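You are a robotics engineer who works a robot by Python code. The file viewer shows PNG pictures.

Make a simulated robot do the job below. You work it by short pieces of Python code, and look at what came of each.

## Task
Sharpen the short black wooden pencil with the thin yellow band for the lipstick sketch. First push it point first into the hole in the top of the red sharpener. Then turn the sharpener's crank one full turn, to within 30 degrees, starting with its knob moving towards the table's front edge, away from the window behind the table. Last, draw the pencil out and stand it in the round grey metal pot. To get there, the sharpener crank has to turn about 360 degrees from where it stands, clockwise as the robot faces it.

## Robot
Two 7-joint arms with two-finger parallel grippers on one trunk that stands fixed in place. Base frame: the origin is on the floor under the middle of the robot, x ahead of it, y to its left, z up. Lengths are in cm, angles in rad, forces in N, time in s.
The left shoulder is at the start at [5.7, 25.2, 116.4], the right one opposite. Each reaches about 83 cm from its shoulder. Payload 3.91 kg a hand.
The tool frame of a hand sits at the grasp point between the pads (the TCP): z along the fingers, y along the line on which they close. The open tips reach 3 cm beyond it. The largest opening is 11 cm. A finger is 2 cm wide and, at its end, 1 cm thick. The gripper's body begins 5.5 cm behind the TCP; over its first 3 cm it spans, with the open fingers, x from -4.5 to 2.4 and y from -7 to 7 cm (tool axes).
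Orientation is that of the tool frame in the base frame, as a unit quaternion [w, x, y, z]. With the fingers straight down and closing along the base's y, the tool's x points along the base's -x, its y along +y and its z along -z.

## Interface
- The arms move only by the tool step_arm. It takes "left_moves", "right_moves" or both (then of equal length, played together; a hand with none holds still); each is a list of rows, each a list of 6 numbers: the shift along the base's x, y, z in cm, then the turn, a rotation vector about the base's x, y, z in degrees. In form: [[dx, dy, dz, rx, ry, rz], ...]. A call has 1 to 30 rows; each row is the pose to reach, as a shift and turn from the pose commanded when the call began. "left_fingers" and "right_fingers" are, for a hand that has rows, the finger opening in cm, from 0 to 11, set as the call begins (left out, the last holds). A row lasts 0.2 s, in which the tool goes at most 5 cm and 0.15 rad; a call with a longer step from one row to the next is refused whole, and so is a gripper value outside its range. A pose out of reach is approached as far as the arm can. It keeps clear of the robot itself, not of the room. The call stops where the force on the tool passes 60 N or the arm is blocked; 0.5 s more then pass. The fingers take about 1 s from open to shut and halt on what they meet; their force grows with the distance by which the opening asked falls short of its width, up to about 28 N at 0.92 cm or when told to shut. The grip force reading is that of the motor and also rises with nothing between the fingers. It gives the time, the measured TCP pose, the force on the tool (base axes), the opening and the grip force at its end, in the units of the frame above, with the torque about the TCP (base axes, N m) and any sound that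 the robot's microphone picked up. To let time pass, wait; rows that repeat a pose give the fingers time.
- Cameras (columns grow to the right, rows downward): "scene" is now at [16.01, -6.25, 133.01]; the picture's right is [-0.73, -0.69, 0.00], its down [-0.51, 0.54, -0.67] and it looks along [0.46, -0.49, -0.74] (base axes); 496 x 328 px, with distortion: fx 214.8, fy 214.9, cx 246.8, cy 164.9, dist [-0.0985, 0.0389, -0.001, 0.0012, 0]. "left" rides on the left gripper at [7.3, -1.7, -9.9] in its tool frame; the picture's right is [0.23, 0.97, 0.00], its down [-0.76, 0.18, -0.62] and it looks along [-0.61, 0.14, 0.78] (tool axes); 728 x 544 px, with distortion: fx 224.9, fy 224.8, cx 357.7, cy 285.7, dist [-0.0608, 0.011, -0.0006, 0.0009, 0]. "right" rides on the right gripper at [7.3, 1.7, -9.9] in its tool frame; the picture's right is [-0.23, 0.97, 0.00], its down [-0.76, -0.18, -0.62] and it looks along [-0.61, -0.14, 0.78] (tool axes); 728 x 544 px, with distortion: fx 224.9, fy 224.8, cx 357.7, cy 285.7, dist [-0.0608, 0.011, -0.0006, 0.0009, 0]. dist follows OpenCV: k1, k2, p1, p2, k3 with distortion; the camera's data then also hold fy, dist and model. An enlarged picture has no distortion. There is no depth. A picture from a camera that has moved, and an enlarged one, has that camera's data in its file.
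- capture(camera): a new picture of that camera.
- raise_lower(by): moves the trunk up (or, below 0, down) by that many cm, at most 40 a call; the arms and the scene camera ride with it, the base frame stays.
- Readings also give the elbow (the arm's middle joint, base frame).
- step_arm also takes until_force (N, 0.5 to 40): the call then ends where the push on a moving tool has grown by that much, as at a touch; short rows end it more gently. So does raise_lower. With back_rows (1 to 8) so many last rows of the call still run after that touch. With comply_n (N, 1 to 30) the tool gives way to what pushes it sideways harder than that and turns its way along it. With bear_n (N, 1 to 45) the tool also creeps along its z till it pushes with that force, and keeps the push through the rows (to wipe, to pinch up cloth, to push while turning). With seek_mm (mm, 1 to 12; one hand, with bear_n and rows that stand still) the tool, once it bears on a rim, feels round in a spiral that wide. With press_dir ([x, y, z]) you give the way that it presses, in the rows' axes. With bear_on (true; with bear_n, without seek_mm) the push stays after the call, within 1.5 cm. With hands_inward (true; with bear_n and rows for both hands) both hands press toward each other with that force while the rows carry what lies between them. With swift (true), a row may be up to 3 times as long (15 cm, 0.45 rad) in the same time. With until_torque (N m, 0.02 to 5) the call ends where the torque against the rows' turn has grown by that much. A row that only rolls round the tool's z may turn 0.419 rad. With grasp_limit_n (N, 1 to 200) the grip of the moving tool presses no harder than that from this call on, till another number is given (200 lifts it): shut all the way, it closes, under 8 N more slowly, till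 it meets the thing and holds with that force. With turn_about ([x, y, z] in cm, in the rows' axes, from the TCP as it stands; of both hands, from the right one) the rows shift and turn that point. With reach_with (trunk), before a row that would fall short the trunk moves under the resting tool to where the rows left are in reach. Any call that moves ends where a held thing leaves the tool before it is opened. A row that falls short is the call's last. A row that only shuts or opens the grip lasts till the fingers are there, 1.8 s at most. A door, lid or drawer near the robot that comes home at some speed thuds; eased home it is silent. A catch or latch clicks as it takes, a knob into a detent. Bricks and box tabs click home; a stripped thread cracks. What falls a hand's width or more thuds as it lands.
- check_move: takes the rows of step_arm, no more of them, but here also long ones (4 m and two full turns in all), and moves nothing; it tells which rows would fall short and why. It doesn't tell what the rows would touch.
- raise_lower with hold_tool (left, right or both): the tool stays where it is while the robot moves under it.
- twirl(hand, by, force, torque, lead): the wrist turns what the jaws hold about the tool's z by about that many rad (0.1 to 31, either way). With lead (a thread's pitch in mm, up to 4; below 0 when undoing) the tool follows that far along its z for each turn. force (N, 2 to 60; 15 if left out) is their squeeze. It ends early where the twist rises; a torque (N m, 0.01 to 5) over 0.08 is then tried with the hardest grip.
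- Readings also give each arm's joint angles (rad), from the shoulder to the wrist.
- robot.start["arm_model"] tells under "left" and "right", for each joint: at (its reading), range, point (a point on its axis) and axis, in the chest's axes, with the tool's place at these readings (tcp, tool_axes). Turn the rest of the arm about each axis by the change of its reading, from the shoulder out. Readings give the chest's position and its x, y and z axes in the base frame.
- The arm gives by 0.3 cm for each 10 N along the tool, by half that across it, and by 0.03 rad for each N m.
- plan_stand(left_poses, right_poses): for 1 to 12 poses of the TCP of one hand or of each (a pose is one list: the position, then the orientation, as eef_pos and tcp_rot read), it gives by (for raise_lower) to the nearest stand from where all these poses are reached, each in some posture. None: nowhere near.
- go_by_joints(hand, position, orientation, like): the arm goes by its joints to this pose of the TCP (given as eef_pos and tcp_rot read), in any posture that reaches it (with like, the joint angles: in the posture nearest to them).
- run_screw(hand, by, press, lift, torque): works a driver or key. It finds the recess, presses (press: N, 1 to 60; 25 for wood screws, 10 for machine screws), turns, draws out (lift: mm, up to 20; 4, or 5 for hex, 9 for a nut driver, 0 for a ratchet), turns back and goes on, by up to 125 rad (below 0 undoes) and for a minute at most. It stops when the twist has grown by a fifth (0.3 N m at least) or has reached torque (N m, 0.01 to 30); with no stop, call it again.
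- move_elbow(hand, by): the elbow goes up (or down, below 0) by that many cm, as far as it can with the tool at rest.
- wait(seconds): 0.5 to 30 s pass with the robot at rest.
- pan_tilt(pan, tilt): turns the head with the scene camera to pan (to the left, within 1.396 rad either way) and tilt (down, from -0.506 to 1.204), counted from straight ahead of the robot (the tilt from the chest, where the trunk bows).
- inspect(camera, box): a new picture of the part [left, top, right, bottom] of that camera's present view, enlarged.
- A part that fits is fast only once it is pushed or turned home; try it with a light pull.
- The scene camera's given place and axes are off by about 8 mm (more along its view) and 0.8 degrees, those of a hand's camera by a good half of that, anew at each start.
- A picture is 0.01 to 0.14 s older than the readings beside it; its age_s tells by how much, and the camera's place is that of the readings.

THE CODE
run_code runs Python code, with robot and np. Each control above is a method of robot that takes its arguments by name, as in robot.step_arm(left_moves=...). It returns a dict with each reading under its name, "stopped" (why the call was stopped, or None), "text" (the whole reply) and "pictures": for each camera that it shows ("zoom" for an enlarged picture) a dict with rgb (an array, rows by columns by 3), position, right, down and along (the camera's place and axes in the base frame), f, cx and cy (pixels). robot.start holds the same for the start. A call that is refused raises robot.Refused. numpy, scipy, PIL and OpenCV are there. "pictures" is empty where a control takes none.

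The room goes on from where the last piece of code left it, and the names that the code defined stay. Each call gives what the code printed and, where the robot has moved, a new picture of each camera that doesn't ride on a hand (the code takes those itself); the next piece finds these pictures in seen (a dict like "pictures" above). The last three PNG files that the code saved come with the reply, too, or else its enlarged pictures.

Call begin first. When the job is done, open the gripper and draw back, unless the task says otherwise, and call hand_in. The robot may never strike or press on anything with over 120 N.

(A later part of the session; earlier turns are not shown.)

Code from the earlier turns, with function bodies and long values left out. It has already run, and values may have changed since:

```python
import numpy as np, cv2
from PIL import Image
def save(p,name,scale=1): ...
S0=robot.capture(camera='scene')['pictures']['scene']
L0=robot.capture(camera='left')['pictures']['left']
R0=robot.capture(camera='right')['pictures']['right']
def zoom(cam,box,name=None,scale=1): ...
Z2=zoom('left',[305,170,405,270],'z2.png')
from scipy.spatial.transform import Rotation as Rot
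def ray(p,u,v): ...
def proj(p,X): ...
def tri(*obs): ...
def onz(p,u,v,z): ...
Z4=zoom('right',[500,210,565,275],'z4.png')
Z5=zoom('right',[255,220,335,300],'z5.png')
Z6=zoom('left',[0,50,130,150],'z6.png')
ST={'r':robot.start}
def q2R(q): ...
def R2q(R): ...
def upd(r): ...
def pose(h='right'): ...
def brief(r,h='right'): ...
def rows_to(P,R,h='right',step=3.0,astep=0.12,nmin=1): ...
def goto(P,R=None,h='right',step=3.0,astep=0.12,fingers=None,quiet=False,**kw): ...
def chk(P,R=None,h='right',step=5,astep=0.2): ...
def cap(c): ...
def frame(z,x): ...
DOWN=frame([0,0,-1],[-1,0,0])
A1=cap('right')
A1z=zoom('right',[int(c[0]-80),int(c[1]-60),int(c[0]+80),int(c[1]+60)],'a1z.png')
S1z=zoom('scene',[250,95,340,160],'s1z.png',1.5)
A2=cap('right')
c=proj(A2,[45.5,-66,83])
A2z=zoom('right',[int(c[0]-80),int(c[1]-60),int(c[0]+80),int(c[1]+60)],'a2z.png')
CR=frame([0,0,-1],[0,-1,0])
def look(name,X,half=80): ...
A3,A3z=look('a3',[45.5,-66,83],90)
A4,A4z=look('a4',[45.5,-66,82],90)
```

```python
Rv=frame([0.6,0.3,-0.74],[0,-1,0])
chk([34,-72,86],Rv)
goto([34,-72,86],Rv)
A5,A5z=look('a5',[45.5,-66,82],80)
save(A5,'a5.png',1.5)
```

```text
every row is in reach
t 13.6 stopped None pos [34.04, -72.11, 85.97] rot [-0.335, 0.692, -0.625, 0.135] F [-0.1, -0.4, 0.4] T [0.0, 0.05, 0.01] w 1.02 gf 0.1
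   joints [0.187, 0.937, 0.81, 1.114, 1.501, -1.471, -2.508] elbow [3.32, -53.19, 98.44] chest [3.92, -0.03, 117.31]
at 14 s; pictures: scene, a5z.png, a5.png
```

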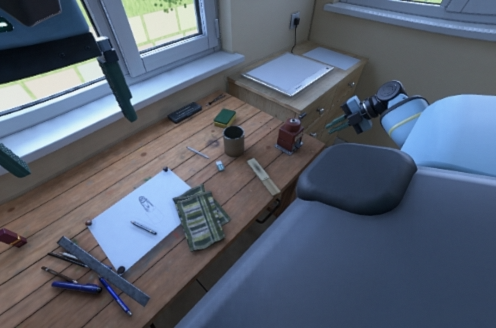

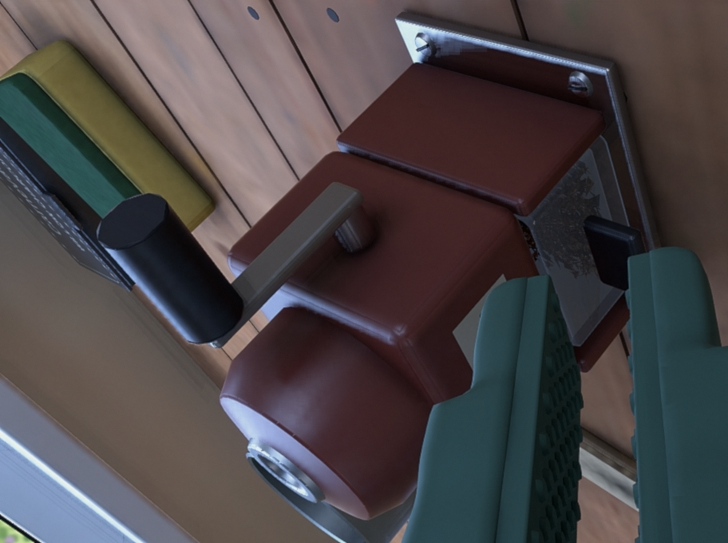

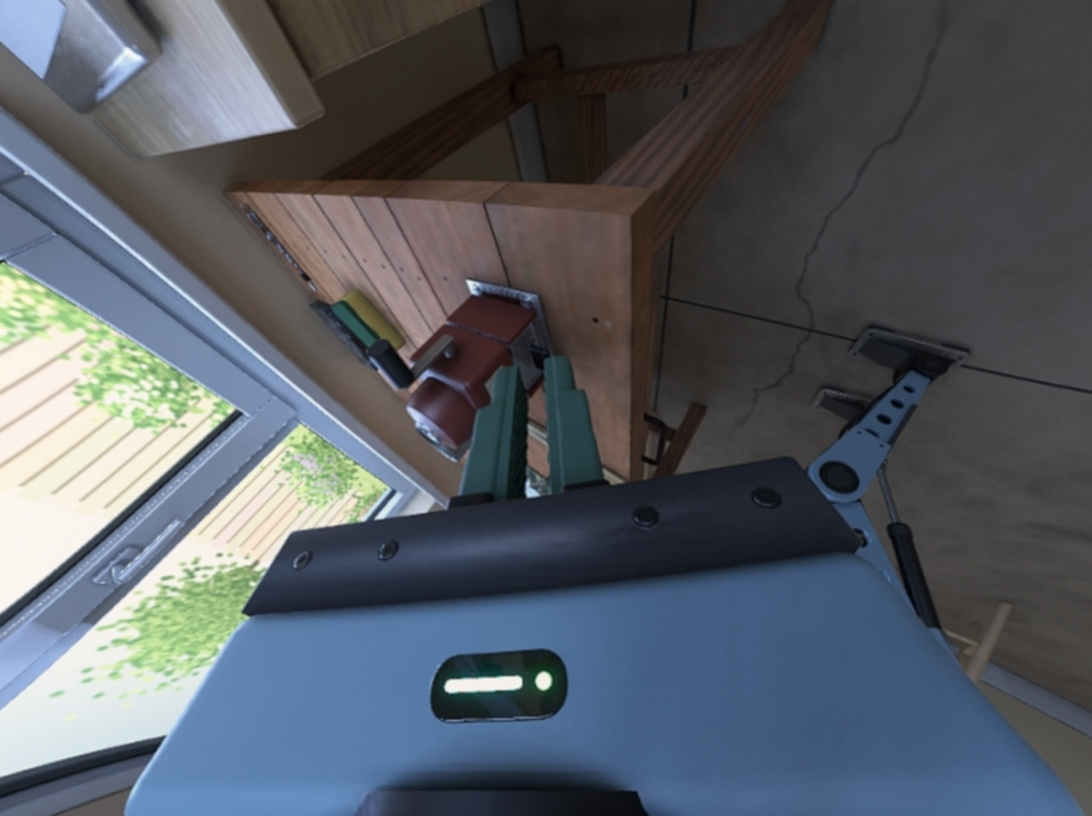

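```python
from scipy.optimize import least_squares
def corr(p,c):
    # c: 3 transl (camera axes, cm) + 3 rotvec (camera axes, rad)
    M=np.c_[p['right'],p['down'],p['along']]
    q={k:v for k,v in p.items()}
    M2=M@Rot.from_rotvec(c[3:]).as_matrix()
    q['position']=np.array(p['position'])+M@c[:3]
    q['right'],q['down'],q['along']=M2[:,0],M2[:,1],M2[:,2]
    return q
def dark(p,u,v,r=10):
    g=np.asarray(p['rgb']).astype(float)[...,0]
    u0,v0=int(round(u)),int(round(v)); y0=max(0,v0-r);x0=max(0,u0-r)
    w=g[y0:v0+r+1,x0:u0+r+1]; th=(np.median(w)+w.min())/2 if True else 0
    m=w<th; ys,xs=np.nonzero(m); return xs.mean()+x0,ys.mean()+y0
OBS={
'sA':[(Z5,450,145,'r'),(S1z,320/1.5,431/1.5,'s'),(Z6,480,224,'l')],
'sB':[(Z5,503,273,'r'),(S1z,235/1.5,381/1.5,'s'),(Z6,559,410,'l')],
'sC':[(A1z,298,189,'r'),(A2z,253,187,'r'),(A3z,427,153,'r'),(A4z,513,24,'r'),(A5z,579,83,'r')],
'sD':[(A1z,324,339,'r'),(A4z,349,59,'r'),(A5z,424,44,'r')],
'd0':[(Z5,190,46,'r'),(A1z,285,11,'r'),(A2z,256,13,'r'),(A3z,564,132,'r'),(S1z,485/1.5,411/1.5,'s')],
'd1':[(A1z,345,438,'r'),(A2z,272,427,'r'),(A3z,193,212,'r'),(A4z,235,78,'r'),(A5z,333,15,'r'),(Z6,404,488,'l')],
'd2':[(Z5,416,473,'r'),(A1z,376,526,'r'),(A2z,293,512,'r'),(A3z,102,254,'r'),(A4z,134,118,'r'),(A5z,253,13,'r'),(S1z,187/1.5,254/1.5,'s')],
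'd3':[(Z5,422,516,'r'),(A3z,44,252,'r'),(A4z,60,117,'r'),(S1z,163/1.5,231/1.5,'s')],
'hole':[(A1z,462,304,'r'),(A2z,468,313,'r'),(A3z,374,410,'r'),(A5z,283,473,'r'),(S1z,358/1.5,191/1.5,'s')],
'knobend':[(A1z,213,355,'r'),(A2z,207,362,'r'),(A3z,298,157,'r'),(A4z,135,255,'r'),(A5z,133,221,'r')],
'ptip':[(Z2,343,343,'l'),(Z4,379,408,'r')],
'pband':[(Z2,319.5,186,'l'),(Z4,348,226,'r')],
}
def bundle(OBS,verbose=True):
    names=list(OBS); X0=np.array([tri(*[o[:3] for o in OBS[n]])[0] for n in names])
    def res(x):
        C={'r':x[:6],'s':x[6:12],'l':x[12:18]}; X=x[18:].reshape(-1,3); out=[]
        for n,Xn in zip(names,X):
            for p,u,v,c in OBS[n]:
                e=(proj(corr(p,C[c]),Xn)-[u,v])/p['f']/0.0025
                out+=list(e)
        out+=list(x[:3]/0.3)+list(x[3:6]/0.006)+list(x[6:9]/0.6)+list(x[9:12]/0.01)+list(x[12:15]/0.3)+list(x[15:18]/0.006)
        return np.array(out)
    s=least_squares(res,np.r_[np.zeros(18),X0.ravel()],loss='soft_l1')
    x=s.x; C={'r':x[:6],'s':x[6:12],'l':x[12:18]}; P=dict(zip(names,x[18:].reshape(-1,3)))
    if verbose:
        for k in C: print(k,C[k][:3].round(2),np.degrees(C[k][3:]).round(2))
        for n in names: print(n,P[n].round(2),[(proj(corr(p,C[c]),P[n])-[u,v]).round(0).tolist() for p,u,v,c in OBS[n]])
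    return C,P
C,PT=bundle(OBS)
```

```text
r [ 0.22  0.22 -0.44] [ 0.11  0.04 -0.35]
s [0.27 0.16 0.42] [-0.28  0.37  0.13]
l [0.06 0.12 0.21] [-0.29  0.36 -0.15]
sA [ 43.2  -59.36  75.57] [[-0.0, -1.0], [-0.0, -1.0], [0.0, 0.0]]
sB [ 48.57 -59.28  75.64] [[0.0, -1.0], [1.0, -1.0], [0.0, 0.0]]
sC [ 43.24 -67.37  75.4 ] [[-1.0, 1.0], [0.0, 1.0], [-2.0, -3.0], [1.0, 2.0], [1.0, 0.0]]
sD [ 48.7  -67.36  75.45] [[-1.0, 2.0], [-0.0, -0.0], [1.0, 1.0]]
d0 [ 37.94 -66.77  75.16] [[-1.0, -2.0], [-1.0, -0.0], [2.0, 0.0], [-1.0, -1.0], [-1.0, -1.0]]
d1 [ 53.02 -67.17  75.05] [[-1.0, 1.0], [0.0, 2.0], [-1.0, -3.0], [1.0, 1.0], [1.0, 1.0], [-0.0, 0.0]]
d2 [ 57.42 -66.4   75.06] [[-1.0, 1.0], [-1.0, 1.0], [1.0, 2.0], [-1.0, -3.0], [0.0, -0.0], [3.0, 2.0], [1.0, 0.0]]
d3 [ 59.74 -66.98  75.09] [[0.0, 2.0], [-1.0, -2.0], [1.0, 1.0], [0.0, 1.0]]
hole [ 45.82 -63.31  86.84] [[-2.0, -2.0], [3.0, -0.0], [-3.0, 0.0], [-1.0, -0.0], [0.0, 2.0]]
knobend [ 45.85 -70.97  85.71] [[0.0, -1.0], [2.0, -0.0], [-4.0, -2.0], [1.0, 0.0], [-1.0, -0.0]]
ptip [60.6  -4.6  75.29] [[1.0, -1.0], [-0.0, 1.0]]
pband [53.52 -7.27 75.45] [[-1.0, 1.0], [0.0, -1.0]]
at 14 s; pictures: none, as the robot has not moved
```

```python
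def T(*obs): return tri(*[(corr(p,C[c]),u,v) for p,u,v,c in obs])
def onplane(p,c,u,v,ax,val):
    o,d=ray(corr(p,C[c]),u,v); return (o+d*(val-o[ax])/d[ax]).round(2)
def crop(p,box,s,name,marks=(),c='r'):
    im=np.asarray(p['rgb']).astype(np.uint8)[box[1]:box[3],box[0]:box[2]]
    im=cv2.resize(im,None,fx=s,fy=s,interpolation=cv2.INTER_CUBIC)
    im=(255*(im/255.)**0.7).astype(np.uint8)
    for X in marks:
        u,v=proj(corr(p,C[c]),X); cv2.circle(im,(int(round((u-box[0]+0.5)*s-0.5)),int(round((v-box[1]+0.5)*s-0.5))),1,(0,255,0),-1)
    if name: Image.fromarray(im).save(name)
    return im
print('arm corner1',T((A5z,336,182,'r'),(A4z,322,173,'r')), onplane(A5z,'r',336,182,0,46.35))
print('arm corner2',T((A5z,360,191,'r'),(A4z,355,169,'r')), onplane(A5z,'r',360,191,0,45.45))
print('hub',T((A5z,358,232,'r'),(A4z,357,212,'r'),(A2z,308,298,'r'),(A1z,332,298,'r')))
print('knob base',T((A1z,300,336,'r'),(A2z,298,343,'r'),(A5z,210,315,'r')))
print('body corner',T((A1z,328,199,'r'),(A2z,331,216,'r'),(A5z,401,334,'r'),(A3z,440,255,'r')))
print('cab corner',T((A1,465/1.5,333/1.5,'r'),(A2,525/1.5,347/1.5,'r'),(A3,371/1.5,177/1.5,'r')))
print('pot rim',T((A1,764/1.5,343/1.5,'r'),(A2,829/1.5,359/1.5,'r'),(R0,562/1.5,456/1.5,'r'),(L0,228/1.5,303/1.5,'l'),(S0,585/2.5,329/2.5,'s')))
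def circ(c,r,ax,n=24):
    a=np.linspace(0,2*np.pi,n,endpoint=False); e=[i for i in range(3) if i!=ax]
    P=np.tile(np.array(c,float),(n,1)); P[:,e[0]]+=r*np.cos(a); P[:,e[1]]+=r*np.sin(a); return list(P)
mk=circ([45.9,-66.45,81.7],0.45,1)+circ([45.88,-70.97,85.7],0.65,1)+circ([45.88,-68.0,85.7],0.65,1)
crop(A5z,[60,120,460,400],2.5,'c1.png',mk)
crop(A2z,[170,230,400,420],4,'c2.png',mk)
crop(A4z,[60,120,460,340],2.5,'c3.png',mk)
```

```text
arm corner1 (array([ 46.24, -68.07,  81.18]), [0.02, 0.02]) [ 46.35 -67.97  81.12]
arm corner2 (array([ 45.39, -68.04,  81.18]), [0.01, 0.01]) [ 45.45 -68.    81.15]
hub (array([ 45.92, -66.86,  81.49]), [0.03, 0.02, 0.02, 0.04])
knob base (array([ 45.93, -68.15,  85.67]), [0.03, 0.01, 0.04])
body corner (array([ 42.89, -66.49,  83.41]), [0.13, 0.15, 0.05, 0.1])
cab corner (array([ 52.36, -80.03,  78.87]), [0.03, 0.21, 0.19])
pot rim (array([ 58.83, -46.68,  84.02]), [0.13, 0.22, 0.12, 0.13, 0.35])
at 14 s; pictures: c1.png, c2.png, c3.png
```

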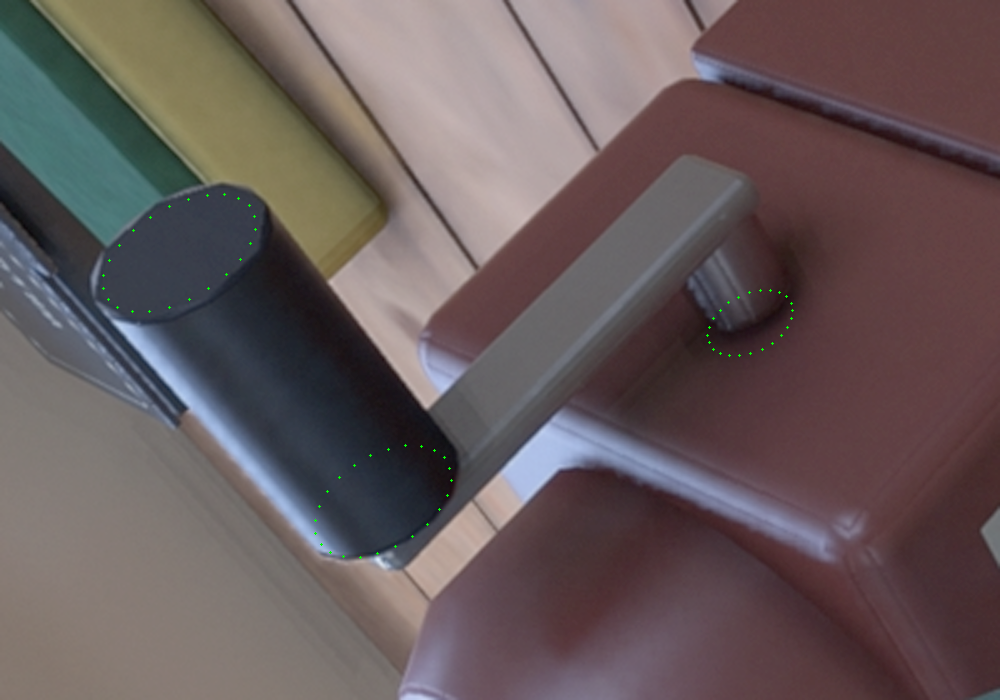

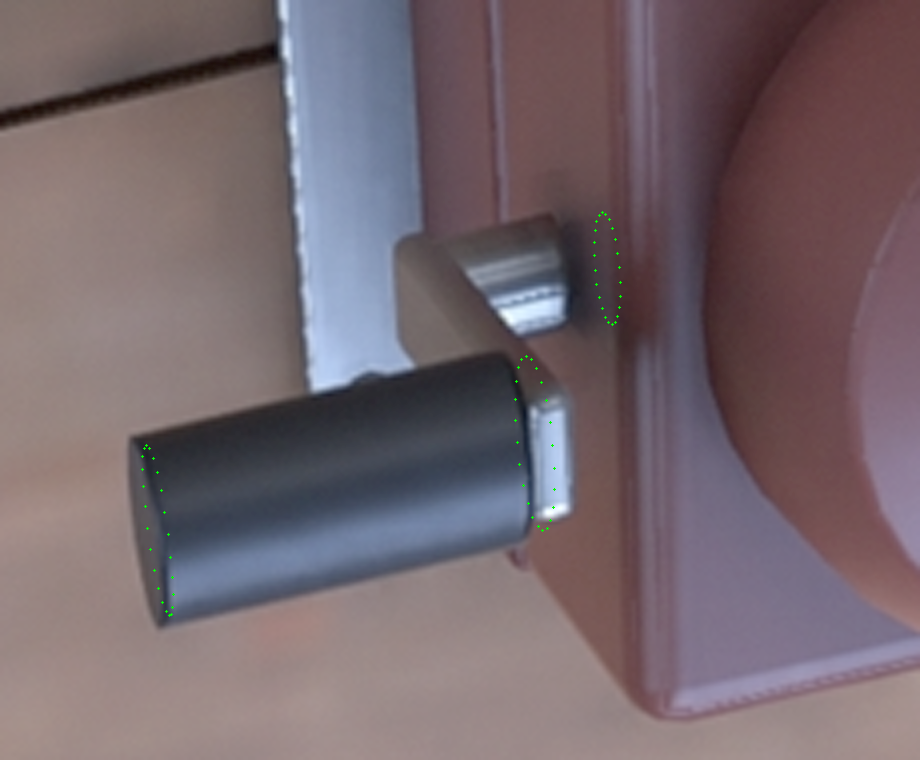

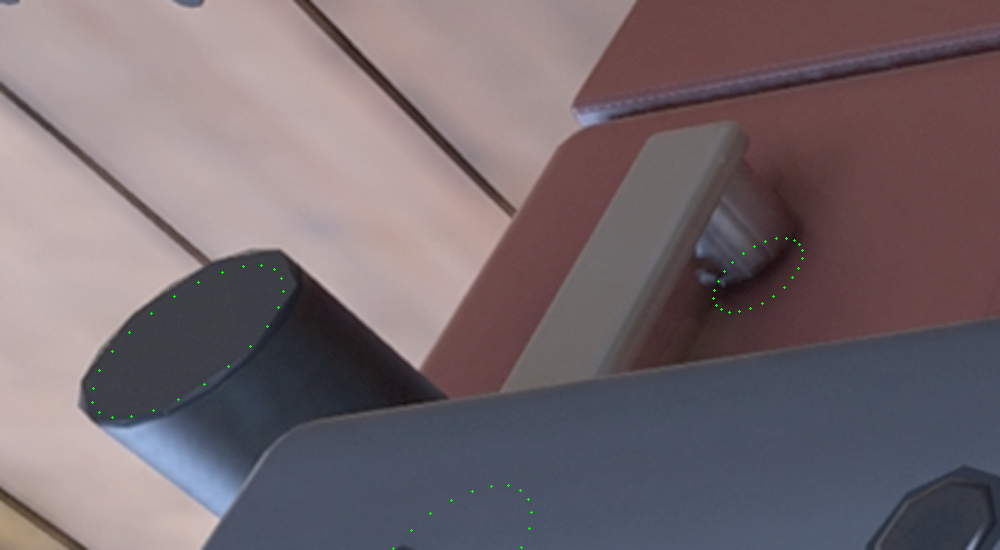

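```python
goto([32,-68,98],CR)
HUB=np.array([45.9,-70.0,81.65]); RAD=4.03
def crankR(al,be):
    al,be=np.radians(al),np.radians(be)
    z=np.array([np.sin(al)*np.cos(be),np.sin(be),-np.cos(al)*np.cos(be)])
    return frame(z,[0,-1,0])
def knob(a): return HUB+RAD*np.array([-np.sin(a),0,np.cos(a)])
for al,be in [(0,12),(15,12),(25,12),(25,15),(35,15)]:
    Rc=crankR(al,be); z=Rc.as_matrix()[:,2]
    ps=[[float(v) for v in list(knob(a)-2.0*z)+R2q(Rc)] for a in np.radians(np.arange(0,360,45))]
    r=robot.plan_stand(right_poses=ps); print(al,be,r['text'])
r=upd(robot.pan_tilt(pan=0.3,tilt=0.35))
```

```text
t 15.4 stopped None pos [31.51, -67.99, 98.11] rot [0.0, 0.709, -0.706, -0.001] F [0.6, -0.5, -0.8] T [0.02, 0.03, 0.02] w 1.02 gf 0.0
   joints [-0.061, 1.269, 0.822, 1.541, 1.281, -1.878, -1.838] elbow [3.74, -57.46, 108.74] chest [3.92, 0.0, 117.31]
0 12 by: None
15 12 by: -20.0
25 12 by: -20.0
25 15 by: -20.0
35 15 by: -20.0
at 17 s; pictures: scene
```

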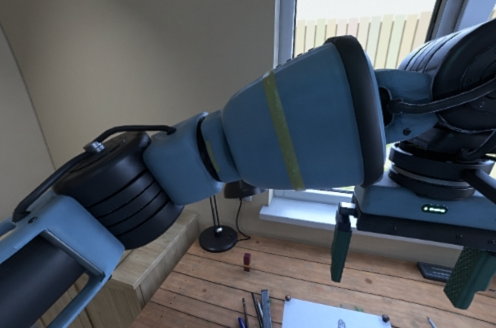

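```python
chk([30,27,116],None,'left')
goto([30,27,116],None,'left')
L1=cap('left'); save(L1,'l1.png',1.3)
```

```text
every row is in reach
t 20.2 stopped None pos [29.98, 27.26, 116.0] rot [0.0, -0.001, 1.0, -0.001] F [-0.1, 0.0, 0.9] T [-0.02, -0.02, 0.04] w 10.99 gf 0.0
   joints [2.395, 1.141, -1.285, 2.337, -0.972, 1.894, -1.82] elbow [20.36, 54.48, 123.62] chest [3.84, -0.02, 117.15]
at 20 s; pictures: scene, l1.png
```

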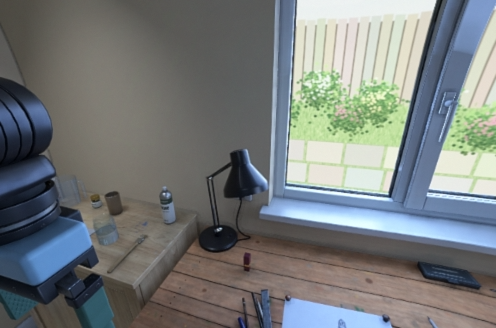

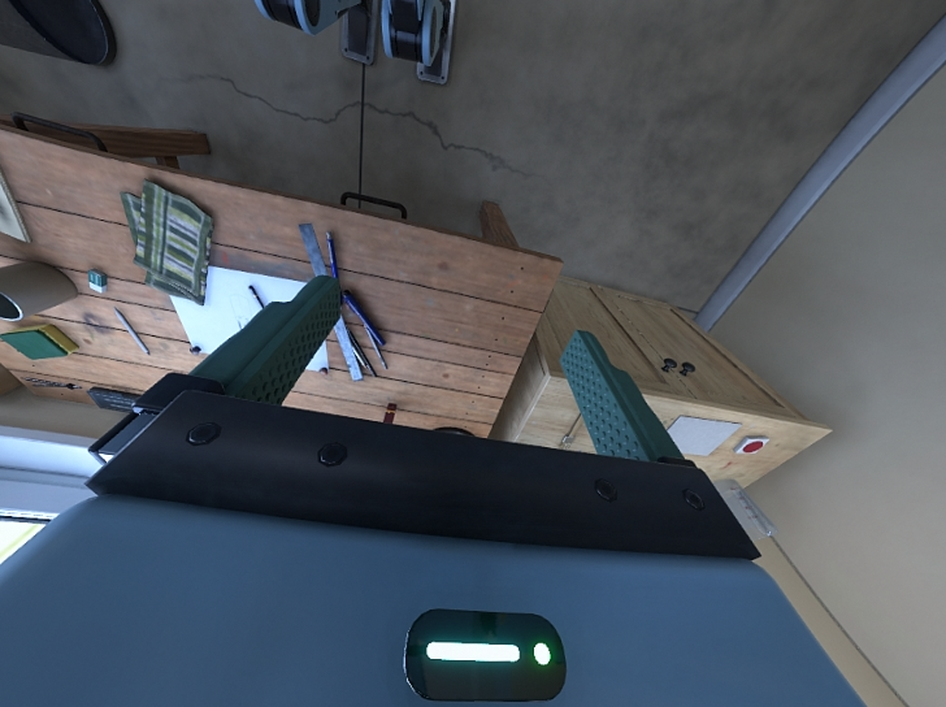

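```python
d=np.array([np.cos(np.radians(20.7)),np.sin(np.radians(20.7)),0])
def pickR(th,d):
    th=np.radians(th); return frame(np.sin(th)*d+[0,0,-np.cos(th)],d)
def insR(th,az):
    th=np.radians(th);az=np.radians(az);h=np.array([np.cos(az),np.sin(az),0])
    return frame(np.cos(th)*h+[0,0,-np.sin(th)],[0,0,-1])
def ps(P,R): return [float(v) for v in list(P)+R2q(R)]
HOLE=np.array([45.85,-63.32,86.85])
for th in (0,15):
    print(th,robot.plan_stand(right_poses=[ps([53.3,-7.3,78.1],pickR(th,d)),ps([53.3,-7.3,92],pickR(th,d))])['text'])
    for az in (0,-20,-40,-60):
        R=insR(th,az);z=R.as_matrix()[:,2]
        print(th,az,robot.plan_stand(right_poses=[ps(HOLE+[0,0,2.5]-2.7*z,R),ps(HOLE+[0,0,11]-2.7*z,R)])['text'])
upd(robot.pan_tilt(pan=-0.2,tilt=0.6))
goto([36,-55,102],CR)
goto([48,-25,100],frame([0,0,-1],[0.6,-0.8,0]))
```

```text
0 by: -10.0
0 0 by: 0.0
0 -20 by: 0.0
0 -40 by: 0.0
0 -60 by: 0.0
15 by: 0.0
15 0 by: 0.0
15 -20 by: 0.0
15 -40 by: 0.0
15 -60 by: 0.0
t 23.0 stopped None pos [36.33, -54.8, 101.89] rot [0.0, -0.705, 0.709, 0.0] F [-0.2, -0.7, -0.5] T [0.01, 0.0, 0.01] w 1.02 gf 0.1
   joints [-0.033, 1.438, 0.695, 1.873, 1.524, -1.833, -1.344] elbow [6.62, -58.55, 113.11] chest [3.83, -0.04, 117.15]
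t 25.6 stopped None pos [47.89, -25.13, 100.14] rot [0.003, 0.895, -0.446, -0.002] F [-0.7, -0.3, 0.2] T [0.01, 0.01, 0.06] w 1.02 gf 0.1
   joints [-0.517, 2.412, 0.812, 1.887, 1.948, -1.173, -1.318] elbow [28.06, -45.63, 130.28] chest [3.83, -0.02, 117.17]
at 26 s; pictures: scene
```

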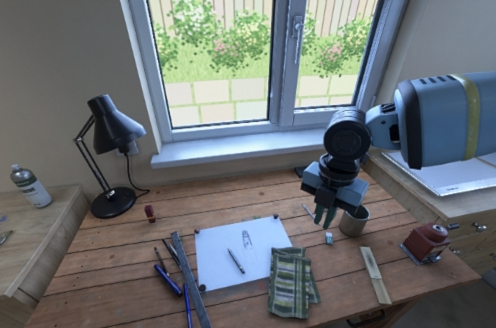

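```python
RP=pickR(10,d)
chk([52.8,-7.5,90],RP)
goto([52.8,-7.5,90],RP,fingers=4.0)
B1,B1z=look('b1',[56,-6.3,75.4],90)
save(B1,'b1.png',1.3)
```

```text
right hand would fall short: row 5, 6, 7 (row 5: joint 1, 2 at its end (1 is at the shoulder); short by 0.9 cm and 0.052 rad; another posture of the arm reaches the last pose; with reach_with the robot looks for a place from which the rows are in reach)
t 27.7 stopped None pos [51.33, -13.13, 93.14] rot [-0.013, 0.998, -0.026, 0.063] F [0.1, 0.5, 0.1] T [0.01, 0.02, 0.0] w 4.03 gf 0.1
   joints [-1.152, 2.56, 1.447, 1.78, 1.431, -1.382, -1.873] elbow [35.31, -41.13, 115.81] chest [3.89, -0.01, 117.01]
  ! right hand out of reach, approached as far as the arm can: row 8 (row 8: joint 1, 2 at its end (1 is at the shoulder); short by 1.0 cm and 0.052 rad)
at 28 s; pictures: scene, b1z.png, b1.png
```

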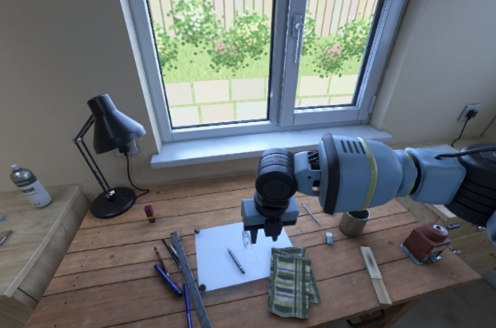

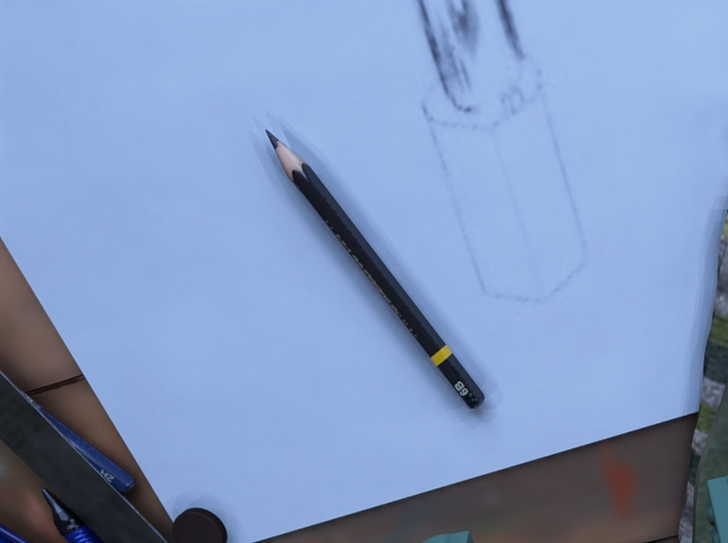

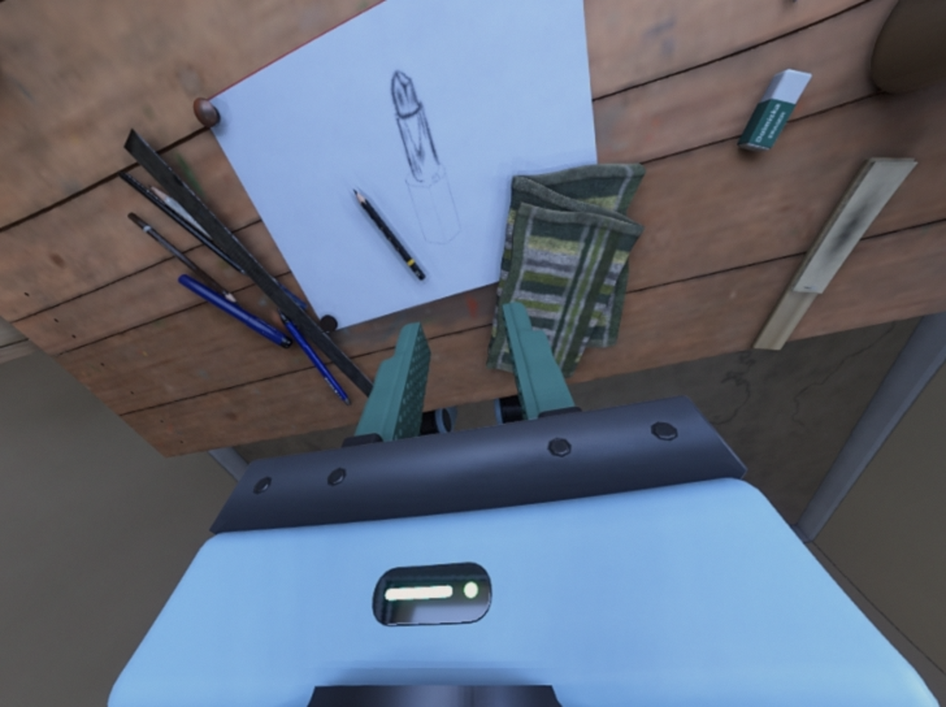

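```python
AM=robot.start['arm_model']
def chest():
    r=ST['r']; return np.array(r['chest position'],float), np.array(r['chest axes'],float).T
def fk(q,h='right',ch=None,allp=False):
    m=AM[h]; c,Rc=ch if ch is not None else chest()
    R=np.eye(3);t=np.zeros(3);pts=[]
    for i in range(7):
        a=np.array(m['axis'][i]);a=a/np.linalg.norm(a);p=np.array(m['point'][i])
        pts.append(c+Rc@(R@p+t))
        Ri=Rot.from_rotvec(a*(q[i]-m['at'][i])).as_matrix()
        t=R@(p-Ri@p)+t; R=R@Ri
    P=c+Rc@(R@np.array(m['tcp'])+t); Rt=Rc@R@np.array(m['tool_axes']).T
    return (P,Rot.from_matrix(Rt),pts) if allp else (P,Rot.from_matrix(Rt))
q=ST['r']['right_joint angles']; P,R,pts=fk(q,allp=True); print(P,R2q(R),pose()[0],R2q(pose()[1])); print(np.round(pts,1))
def iks(P,R,h='right',n=40,ch=None,seed=0):
    rg=np.array(AM[h]['range']); rs=np.random.RandomState(seed); out=[]
    for k in range(n):
        q0=rg[:,0]+(rg[:,1]-rg[:,0])*rs.uniform(0.1,0.9,7)
        def f(q):
            p,r=fk(q,h,ch); return np.r_[p-P,20*(r*R.inv()).as_rotvec()]
        s=least_squares(f,q0,bounds=(rg[:,0],rg[:,1]),max_nfev=60)
        if s.cost<1e-3:
            mg=np.minimum(s.x-rg[:,0],rg[:,1]-s.x).min(); out.append((mg,s.x,fk(s.x,h,ch,True)[2][3]))
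    out.sort(key=lambda o:-o[0]); return out
for mg,q,e in iks(np.array([52.8,-7.5,78.2]),RP)[:20]: print(round(mg,2),q.round(2),e.round(0))
```

```text
[ 51.35658772 -13.24383511  93.02412022] [np.float64(-0.01335513435171659), np.float64(0.9976360245617119), np.float64(-0.025405476956940027), np.float64(0.06243848671886082)] [ 51.33 -13.13  93.14] [np.float64(-0.012994686259757506), np.float64(0.9975920682490763), np.float64(-0.02598937251951501), np.float64(0.06297424879728637)]
[[  5.7 -18.2 116.2]
 [  5.7 -25.2 116.2]
 [ 14.1 -30.7 116.2]
 [ 35.2 -41.  115.7]
 [ 41.5 -33.  114.4]
 [ 49.  -13.7 111.9]
 [ 49.7 -13.6 106.4]]
0.79 [ 1.65  0.38 -1.67  1.51 -2.02  1.21  0.86] [ 36. -35. 105.]
0.75 [ 1.75  0.37 -1.81  1.51  1.21 -1.12 -2.24] [ 37. -34. 108.]
0.74 [ 1.69  0.38 -1.73  1.51  1.16 -1.17 -2.27] [ 36. -35. 106.]
0.71 [ 1.64  0.38 -1.66  1.51  1.12 -1.22 -2.29] [ 36. -35. 105.]
0.69 [ 1.6   0.39 -1.59  1.51  1.08 -1.26 -2.31] [ 35. -35. 104.]
0.68 [ 1.79  0.36 -1.88  1.51  1.25 -1.07 -2.22] [ 37. -34. 109.]
0.67 [ 1.55  0.39 -1.53  1.51  1.04 -1.3  -2.33] [ 35. -35. 103.]
0.65 [ 1.82  0.35 -1.91  1.51  1.27 -1.05 -2.22] [ 37. -34. 110.]
0.63 [ 1.48  0.38 -1.43  1.51  0.98 -1.36 -2.37] [ 34. -35. 101.]
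0.56 [ 1.37  0.36 -1.26  1.51  0.88 -1.45 -2.44] [ 32. -34.  98.]
0.5 [ 1.92  0.3  -2.07  1.51  1.36 -0.94 -2.18] [ 38. -33. 112.]
0.43 [ 1.96  0.28 -2.14  1.51 -1.74  0.89  0.97] [ 38. -32. 114.]
0.36 [ 2.01  0.25 -2.21  1.51 -1.69  0.83  0.98] [ 39. -31. 115.]
0.24 [ 1.08  0.19 -0.81  1.51 -2.62  1.68  0.43] [ 28. -29.  91.]
0.16 [ 0.99  0.09 -0.64  1.51  0.36 -1.74 -2.84] [ 26. -26.  89.]
0.14 [ 1.02  0.13 -0.7   1.51 -2.72  1.72  0.35] [ 26. -27.  90.]
0.06 [ 0.82 -0.33 -0.13  1.51 -0.23 -1.77  2.94] [ 21. -14.  88.]
0.04 [ 0.81 -0.36 -0.1   1.51 -0.27 -1.76  2.91] [ 20. -13.  89.]
0.02 [ 0.96  0.05 -0.58  1.51 -2.84  1.76  0.25] [ 25. -25.  89.]
0.02 [ 0.81 -0.38 -0.07  1.51 -0.3  -1.76  2.89] [ 20. -13.  89.]
at 28 s; pictures: none, as the robot has not moved
```

```python
goto([48,-25,100],frame([0,0,-1],[0.6,-0.8,0]))
goto([38,-52,100],CR)
r=upd(robot.move_elbow(hand='right',by=-10)); brief(r)
chk([52.8,-7.5,92],RP)
```

```text
t 29.7 stopped None pos [48.1, -25.19, 100.09] rot [-0.004, 0.895, -0.446, -0.004] F [-0.2, 0.2, 0.0] T [0.04, 0.0, -0.01] w 4.03 gf 0.0
   joints [-0.84, 2.271, 1.25, 1.88, 1.745, -1.429, -1.251] elbow [28.37, -48.8, 122.82] chest [3.88, -0.02, 117.07]
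t 32.2 stopped None pos [37.94, -51.93, 99.87] rot [0.001, 0.709, -0.706, 0.001] F [-0.2, 0.0, 0.1] T [0.02, -0.03, 0.0] w 4.03 gf 0.0
   joints [-0.597, 1.539, 1.121, 1.913, 1.587, -1.669, -1.26] elbow [8.02, -58.54, 115.68] chest [3.95, -0.09, 116.94]
t 34.8 stopped None pos [37.93, -51.92, 99.83] rot [0.001, 0.709, -0.706, 0.001] F [0.1, 0.3, -0.2] T [-0.02, -0.02, 0.02] w 4.03 gf 0.0
   joints [0.557, 1.244, 0.215, 1.915, 1.358, -2.002, -1.292] elbow [9.94, -56.89, 106.46] chest [3.86, 0.05, 117.01]
every row is in reach
at 35 s; pictures: scene
```

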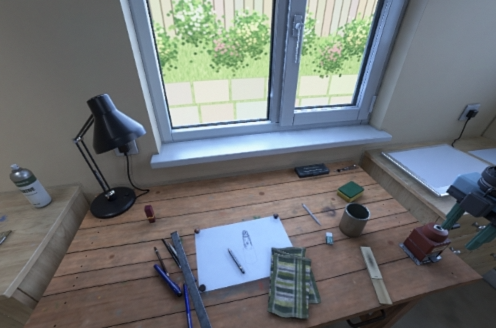

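```python
goto([46,-28,99],frame([0,0,-1],[0.6,-0.8,0]))
chk([52.8,-7.5,88],RP)
goto([52.8,-7.5,88],RP)
B2,B2z=look('b2',[56,-6.3,75.4],90)
save(B2,'b2.png',1.3)
chk([52.8,-7.5,78],RP)
```

```text
t 37.0 stopped None pos [45.76, -27.86, 98.91] rot [0.0, 0.893, -0.451, 0.0] F [0.5, -0.1, 0.6] T [0.0, 0.02, -0.01] w 4.03 gf 0.0
   joints [1.677, 0.956, -1.115, 1.981, 1.475, -1.817, -1.237] elbow [26.58, -50.78, 110.88] chest [3.99, -0.06, 116.95]
every row is in reach
t 39.7 stopped None pos [53.08, -7.52, 88.25] rot [-0.014, 0.979, 0.182, 0.086] F [-0.6, 0.0, -0.6] T [0.01, 0.0, -0.03] w 4.03 gf 0.1
   joints [1.656, 0.417, -1.393, 1.637, 1.134, -1.508, -2.325] elbow [35.7, -36.1, 106.0] chest [3.93, 0.01, 117.07]
every row is in reach
at 40 s; pictures: scene, b2z.png, b2.png
```

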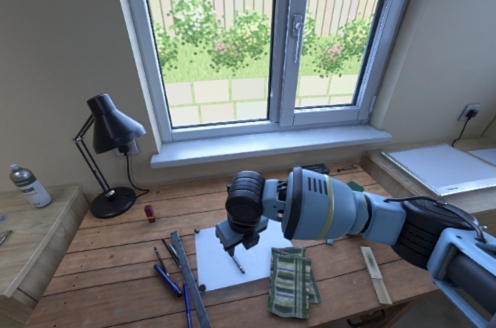

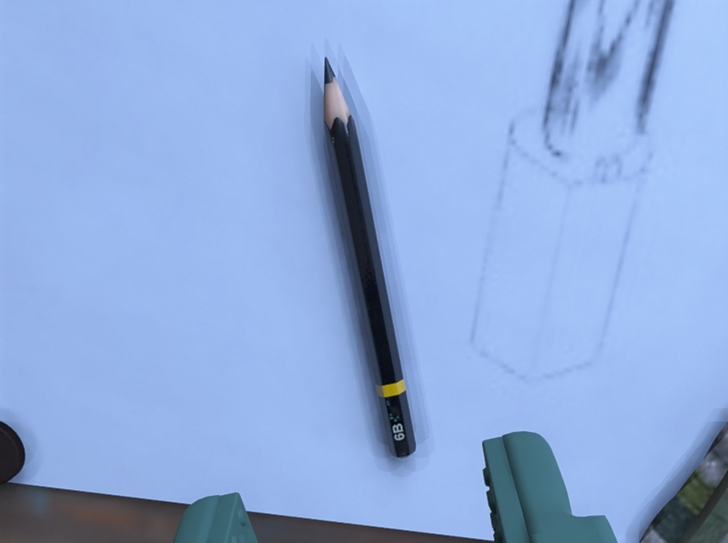

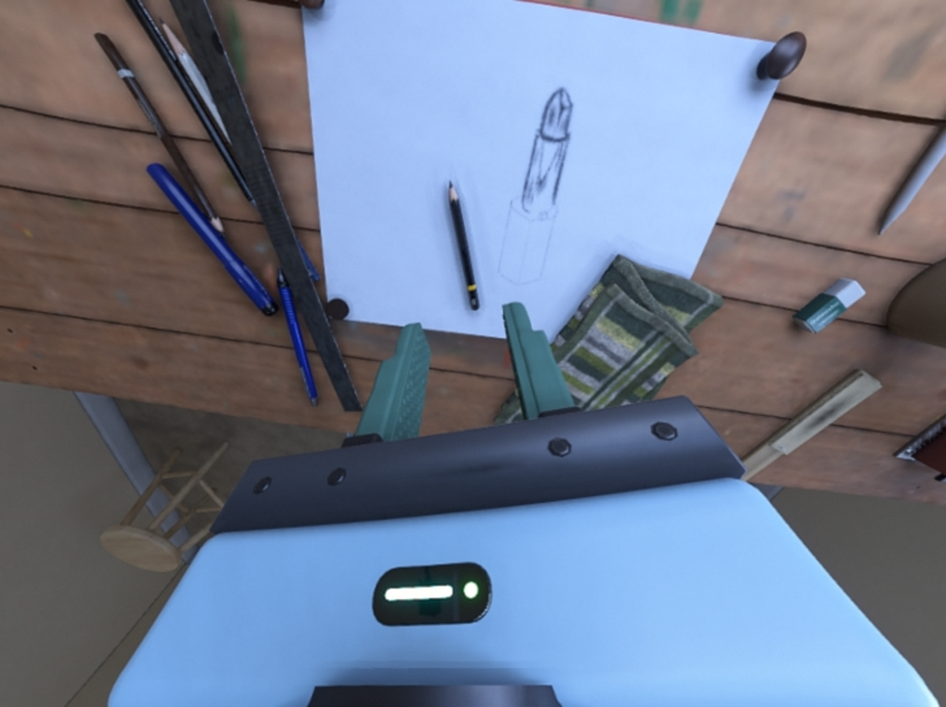

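```python
OBS['ptip']+= [(B1z,266,129,'r'),(B2z,326,57,'r')]
OBS['pband']=[(Z2,319.5,186,'l'),(B1z,441.5,355,'r'),(B2z,391.5,389,'r')]
C,PT=bundle(OBS,False); print({k:v.round(3) for k,v in C.items()}); print({k:v.round(2) for k,v in PT.items()})
for p,u,v in [(B2z,326,57),(B1z,266,129),(B2z,391.5,387),(B1z,441.5,355),(B2z,404,452),(B1z,477,403)]:
    print(onplane(p,'r',u,v,2,75.5))
print('paper', T((B1z,541,302,'r'),(B2z,528,381,'r')), T((B1z,424,108,'r'),(B2z,512,122,'r')))
```

```text
{'r': array([ 0.229,  0.193, -0.435,  0.001, -0.001, -0.005]), 's': array([ 0.274,  0.146,  0.479, -0.004,  0.007,  0.002]), 'l': array([-0.055,  0.057,  0.254, -0.006,  0.006, -0.003])}
{'sA': array([ 43.2 , -59.42,  75.59]), 'sB': array([ 48.56, -59.35,  75.67]), 'sC': array([ 43.25, -67.4 ,  75.43]), 'sD': array([ 48.7 , -67.4 ,  75.48]), 'd0': array([ 37.96, -66.8 ,  75.21]), 'd1': array([ 53.01, -67.22,  75.1 ]), 'd2': array([ 57.41, -66.46,  75.1 ]), 'd3': array([ 59.73, -67.04,  75.13]), 'hole': array([ 45.83, -63.34,  86.86]), 'knobend': array([ 45.86, -71.  ,  85.71]), 'ptip': array([60.77, -4.72, 75.21]), 'pband': array([53.46, -7.48, 75.4 ])}
[60.77 -4.76 75.5 ]
[60.74 -4.82 75.5 ]
[53.53 -7.46 75.5 ]
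[53.47 -7.55 75.5 ]
[51.78 -8.1  75.5 ]
[51.7  -8.16 75.5 ]
paper (array([ 54.14, -11.17,  75.07]), [0.04, 0.04]) (array([60.08, -9.38, 74.78]), [0.07, 0.07])
at 40 s; pictures: none, as the robot has not moved
```

```python
PE=np.array([51.70,-8.13,75.45]); PTIP=np.array([60.76,-4.76,75.45]); d=(PTIP-PE)/np.linalg.norm(PTIP-PE)
RP=pickR(4,d); zt=RP.as_matrix()[:,2]
G=PE+1.4*d
TP=G-2.7*zt
chk(TP,RP)
goto(TP+[0,0,2.2],RP,fingers=2.6,step=2)
goto(TP+[0,0,2.2],RP)
print(TP)
B3,B3z=look('b3',G+2.5*d,110)
```

```text
every row is in reach
t 40.8 stopped None pos [52.92, -7.68, 80.46] rot [-0.008, 0.984, 0.175, 0.037] F [0.7, 0.9, -0.3] T [-0.02, 0.03, 0.0] w 2.63 gf 0.0
   joints [1.555, 0.358, -1.442, 1.461, 1.119, -1.436, -2.4] elbow [35.2, -34.09, 102.44] chest [3.92, 0.02, 117.07]
t 41.5 stopped None pos [52.81, -7.72, 80.08] rot [-0.005, 0.983, 0.179, 0.034] F [-0.5, -0.1, 0.1] T [0.03, 0.03, -0.03] w 2.63 gf 0.0
   joints [1.553, 0.354, -1.447, 1.456, 1.117, -1.44, -2.405] elbow [35.14, -33.76, 102.86] chest [3.91, 0.01, 117.07]
[52.83563953 -7.7075822  78.14342294]
at 41 s; pictures: scene, b3z.png
```

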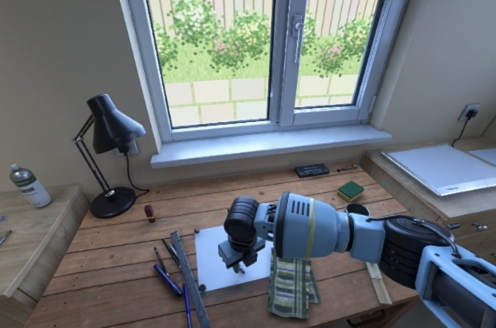

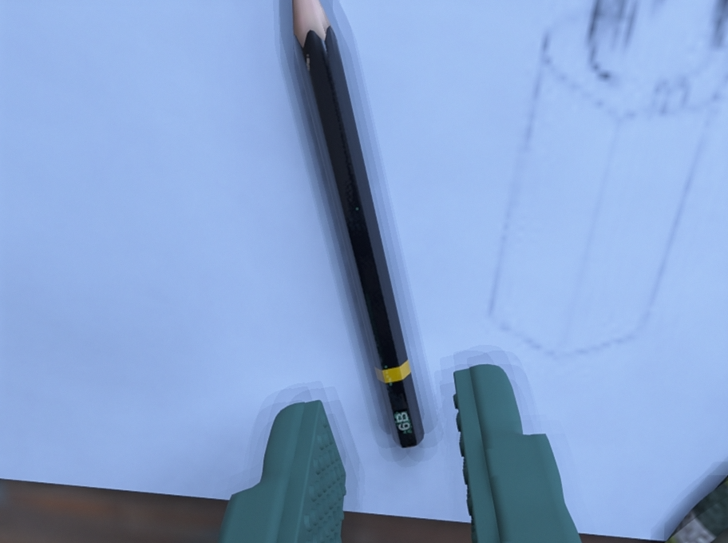

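```python
p,R=pose()
for t in ([1,1.31,3],[1,-1.31,3],[0.7,1.31,3],[0.7,-1.31,3],[-1,-1.31,3]):
    print(t,proj(corr(B3z,C['r']),p+R.apply(t)).round(0))
print('band',onplane(B3z,'r',395,372,2,75.5),'end',onplane(B3z,'r',411,441,2,75.5))
def rel(rows,h='right',quiet=False,**kw):
    r=upd(robot.step_arm(**{h+'_moves':[[float(x) for x in list(w)+[0]*(6-len(w))] for w in rows]},**kw))
    if not quiet: brief(r,h)
    return r
rel([[0,0,-0.5],[0,0,-1.0],[0,0,-1.4]])
r=rel([[0,0,-0.1*i] for i in range(1,13)],until_force=2.5)
```

```text
[1, 1.31, 3] [435. 365.]
[1, -1.31, 3] [312. 391.]
[0.7, 1.31, 3] [438. 379.]
[0.7, -1.31, 3] [317. 404.]
[-1, -1.31, 3] [339. 469.]
band [53.46 -7.79 75.5 ] end [51.75 -8.41 75.5 ]
t 42.3 stopped None pos [52.81, -7.85, 78.64] rot [-0.005, 0.983, 0.179, 0.034] F [-0.8, 0.0, -0.4] T [0.02, -0.01, 0.02] w 2.63 gf 0.1
   joints [1.534, 0.349, -1.456, 1.435, 1.101, -1.415, -2.414] elbow [34.89, -33.82, 102.04] chest [3.92, 0.02, 117.06]
t 43.9 stopped stopped in row 6 (right hand): the force on the tool changed by as much as was asked; the commanded pose now lies on the row's line, as far along as the tool got pos [52.67, -7.58, 78.32] rot [-0.005, 0.983, 0.179, 0.034] F [0.5, 0.2, 1.1] T [0.03, 0.04, -0.01] w 2.63 gf 0.1
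   joints [1.529, 0.346, -1.457, 1.429, 1.096, -1.41, -2.414] elbow [34.45, -33.65, 101.97] chest [3.92, 0.02, 117.06]
at 44 s; pictures: scene
```

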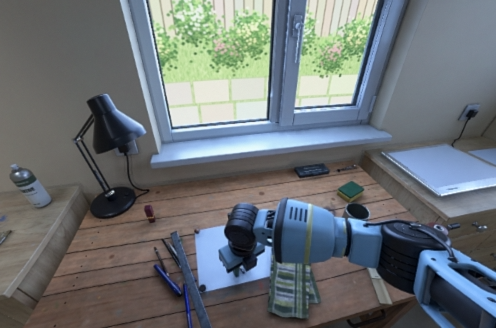

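```python
r=upd(robot.wait(seconds=1.0)); brief(r)
B4,B4z=look('b4',G+2.5*d,120)
r=upd(robot.pan_tilt(pan=-0.15,tilt=0.65))
Sx=cap('scene'); c=proj(Sx,G+2*d); 
Sz=zoom('scene',[int(c[0]-42),int(c[1]-28),int(c[0]+42),int(c[1]+28)],'sz.png',2)
Lx=cap('left'); print(proj(Lx,G))
```

```text
t 44.9 stopped None pos [52.66, -7.78, 78.36] rot [-0.005, 0.983, 0.179, 0.034] F [-1.1, -0.6, 0.7] T [0.0, 0.01, -0.03] w 2.63 gf 0.1
   joints [1.529, 0.346, -1.457, 1.424, 1.096, -1.408, -2.417] elbow [34.83, -33.45, 101.84] chest [3.92, 0.02, 117.07]
[198.13265347 227.45770994]
at 46 s; pictures: scene, b4z.png, sz.png
```

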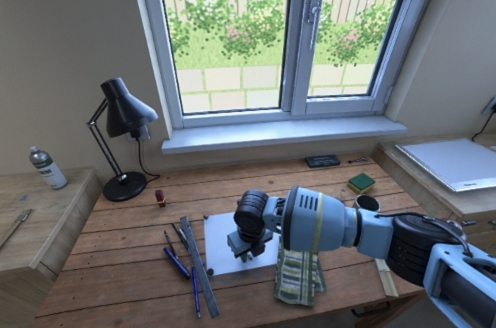

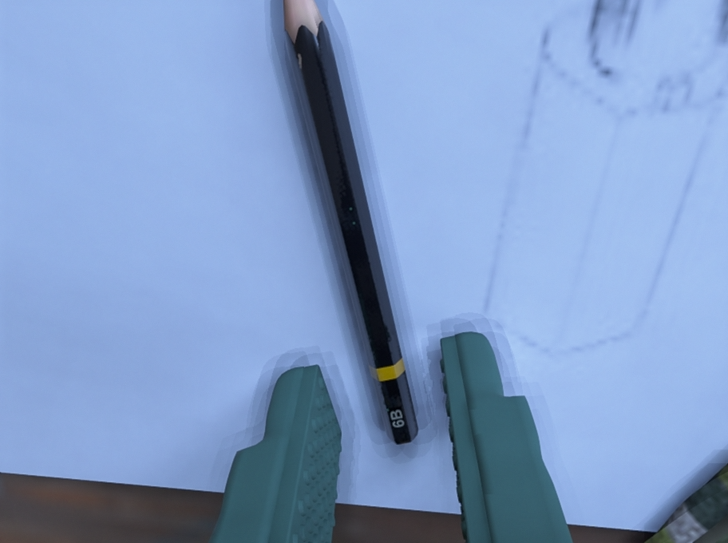

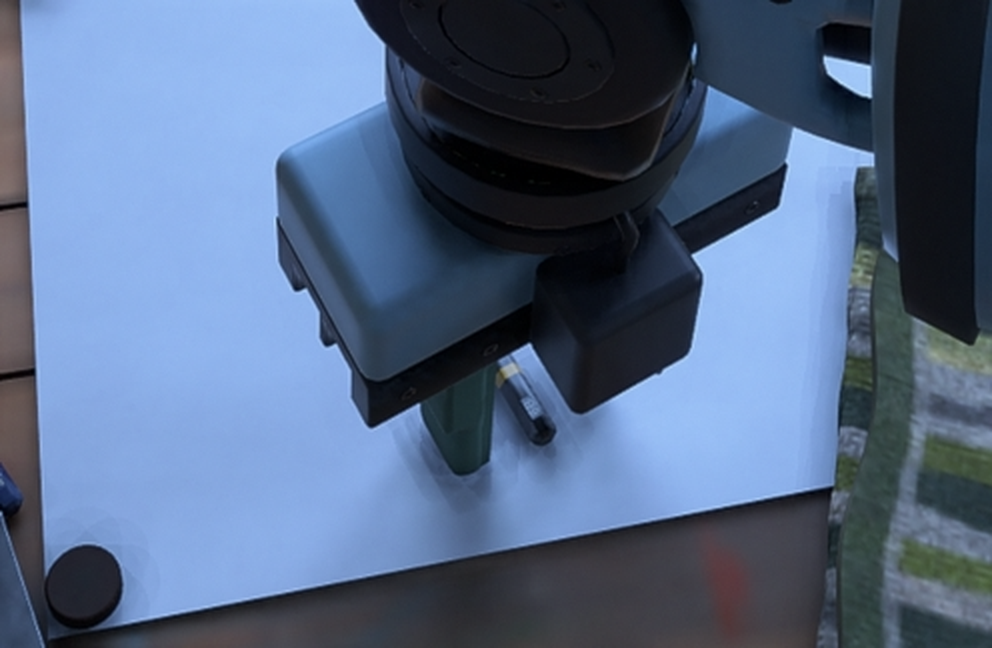

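```python
r=rel([[0,0,-0.05*i] for i in range(1,9)]+[[0,0,-0.4]]*2,until_force=4)
r=upd(robot.wait(seconds=1.0)); brief(r)
```

```text
t 47.3 stopped stopped in row 4 (right hand): the force on the tool changed by as much as was asked; the commanded pose now lies on the row's line, as far along as the tool got pos [52.65, -7.79, 78.36] rot [-0.005, 0.983, 0.179, 0.034] F [0.1, 0.2, 2.1] T [0.01, 0.01, -0.01] w 2.63 gf 0.1
   joints [1.529, 0.346, -1.456, 1.424, 1.096, -1.408, -2.417] elbow [34.74, -33.4, 101.87] chest [3.91, 0.02, 117.06]
t 48.4 stopped None pos [52.75, -7.84, 78.36] rot [-0.005, 0.983, 0.179, 0.034] F [0.3, -0.3, -0.5] T [-0.01, -0.01, 0.01] w 2.63 gf 0.0
   joints [1.529, 0.347, -1.456, 1.428, 1.096, -1.408, -2.419] elbow [34.87, -33.81, 101.57] chest [3.92, 0.02, 117.07]
at 48 s; pictures: scene
```

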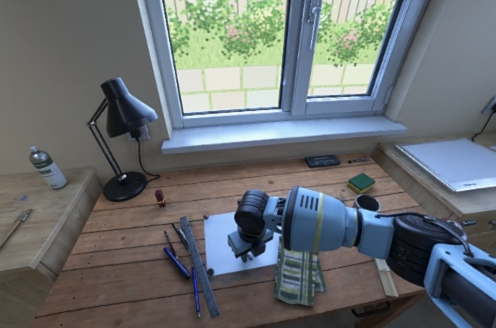

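```python
rel([[0.05,-0.14,0.06],[0.05,-0.14,0.06]])
rel([[0,0,0]]*3,right_fingers=0,grasp_limit_n=7)
rel([[0,0,0]]*3,right_fingers=0,grasp_limit_n=25)
B5,B5z=look('b5',G+3.5*d,140)
```

```text
t 48.9 stopped None pos [52.72, -7.91, 78.25] rot [-0.005, 0.983, 0.179, 0.034] F [0.3, 0.9, 1.0] T [-0.03, 0.01, 0.01] w 2.63 gf 0.2
   joints [1.529, 0.351, -1.456, 1.431, 1.096, -1.408, -2.419] elbow [34.87, -33.81, 101.57] chest [3.92, 0.02, 117.07]
t 51.1 stopped None pos [52.73, -7.93, 78.25] rot [-0.005, 0.983, 0.179, 0.034] F [-0.4, -0.4, 1.0] T [0.0, 0.0, -0.01] w 0.69 gf 21.1
   joints [1.529, 0.351, -1.456, 1.429, 1.096, -1.408, -2.419] elbow [34.75, -33.8, 102.11] chest [3.92, 0.02, 117.07]
t 51.8 stopped None pos [52.73, -7.93, 78.26] rot [-0.005, 0.983, 0.179, 0.034] F [0.4, -0.1, 0.4] T [0.0, 0.01, 0.03] w 0.68 gf 25.6
   joints [1.529, 0.351, -1.456, 1.429, 1.096, -1.408, -2.419] elbow [34.75, -33.8, 102.11] chest [3.92, 0.02, 117.07]
at 52 s; pictures: scene, b5z.png
```

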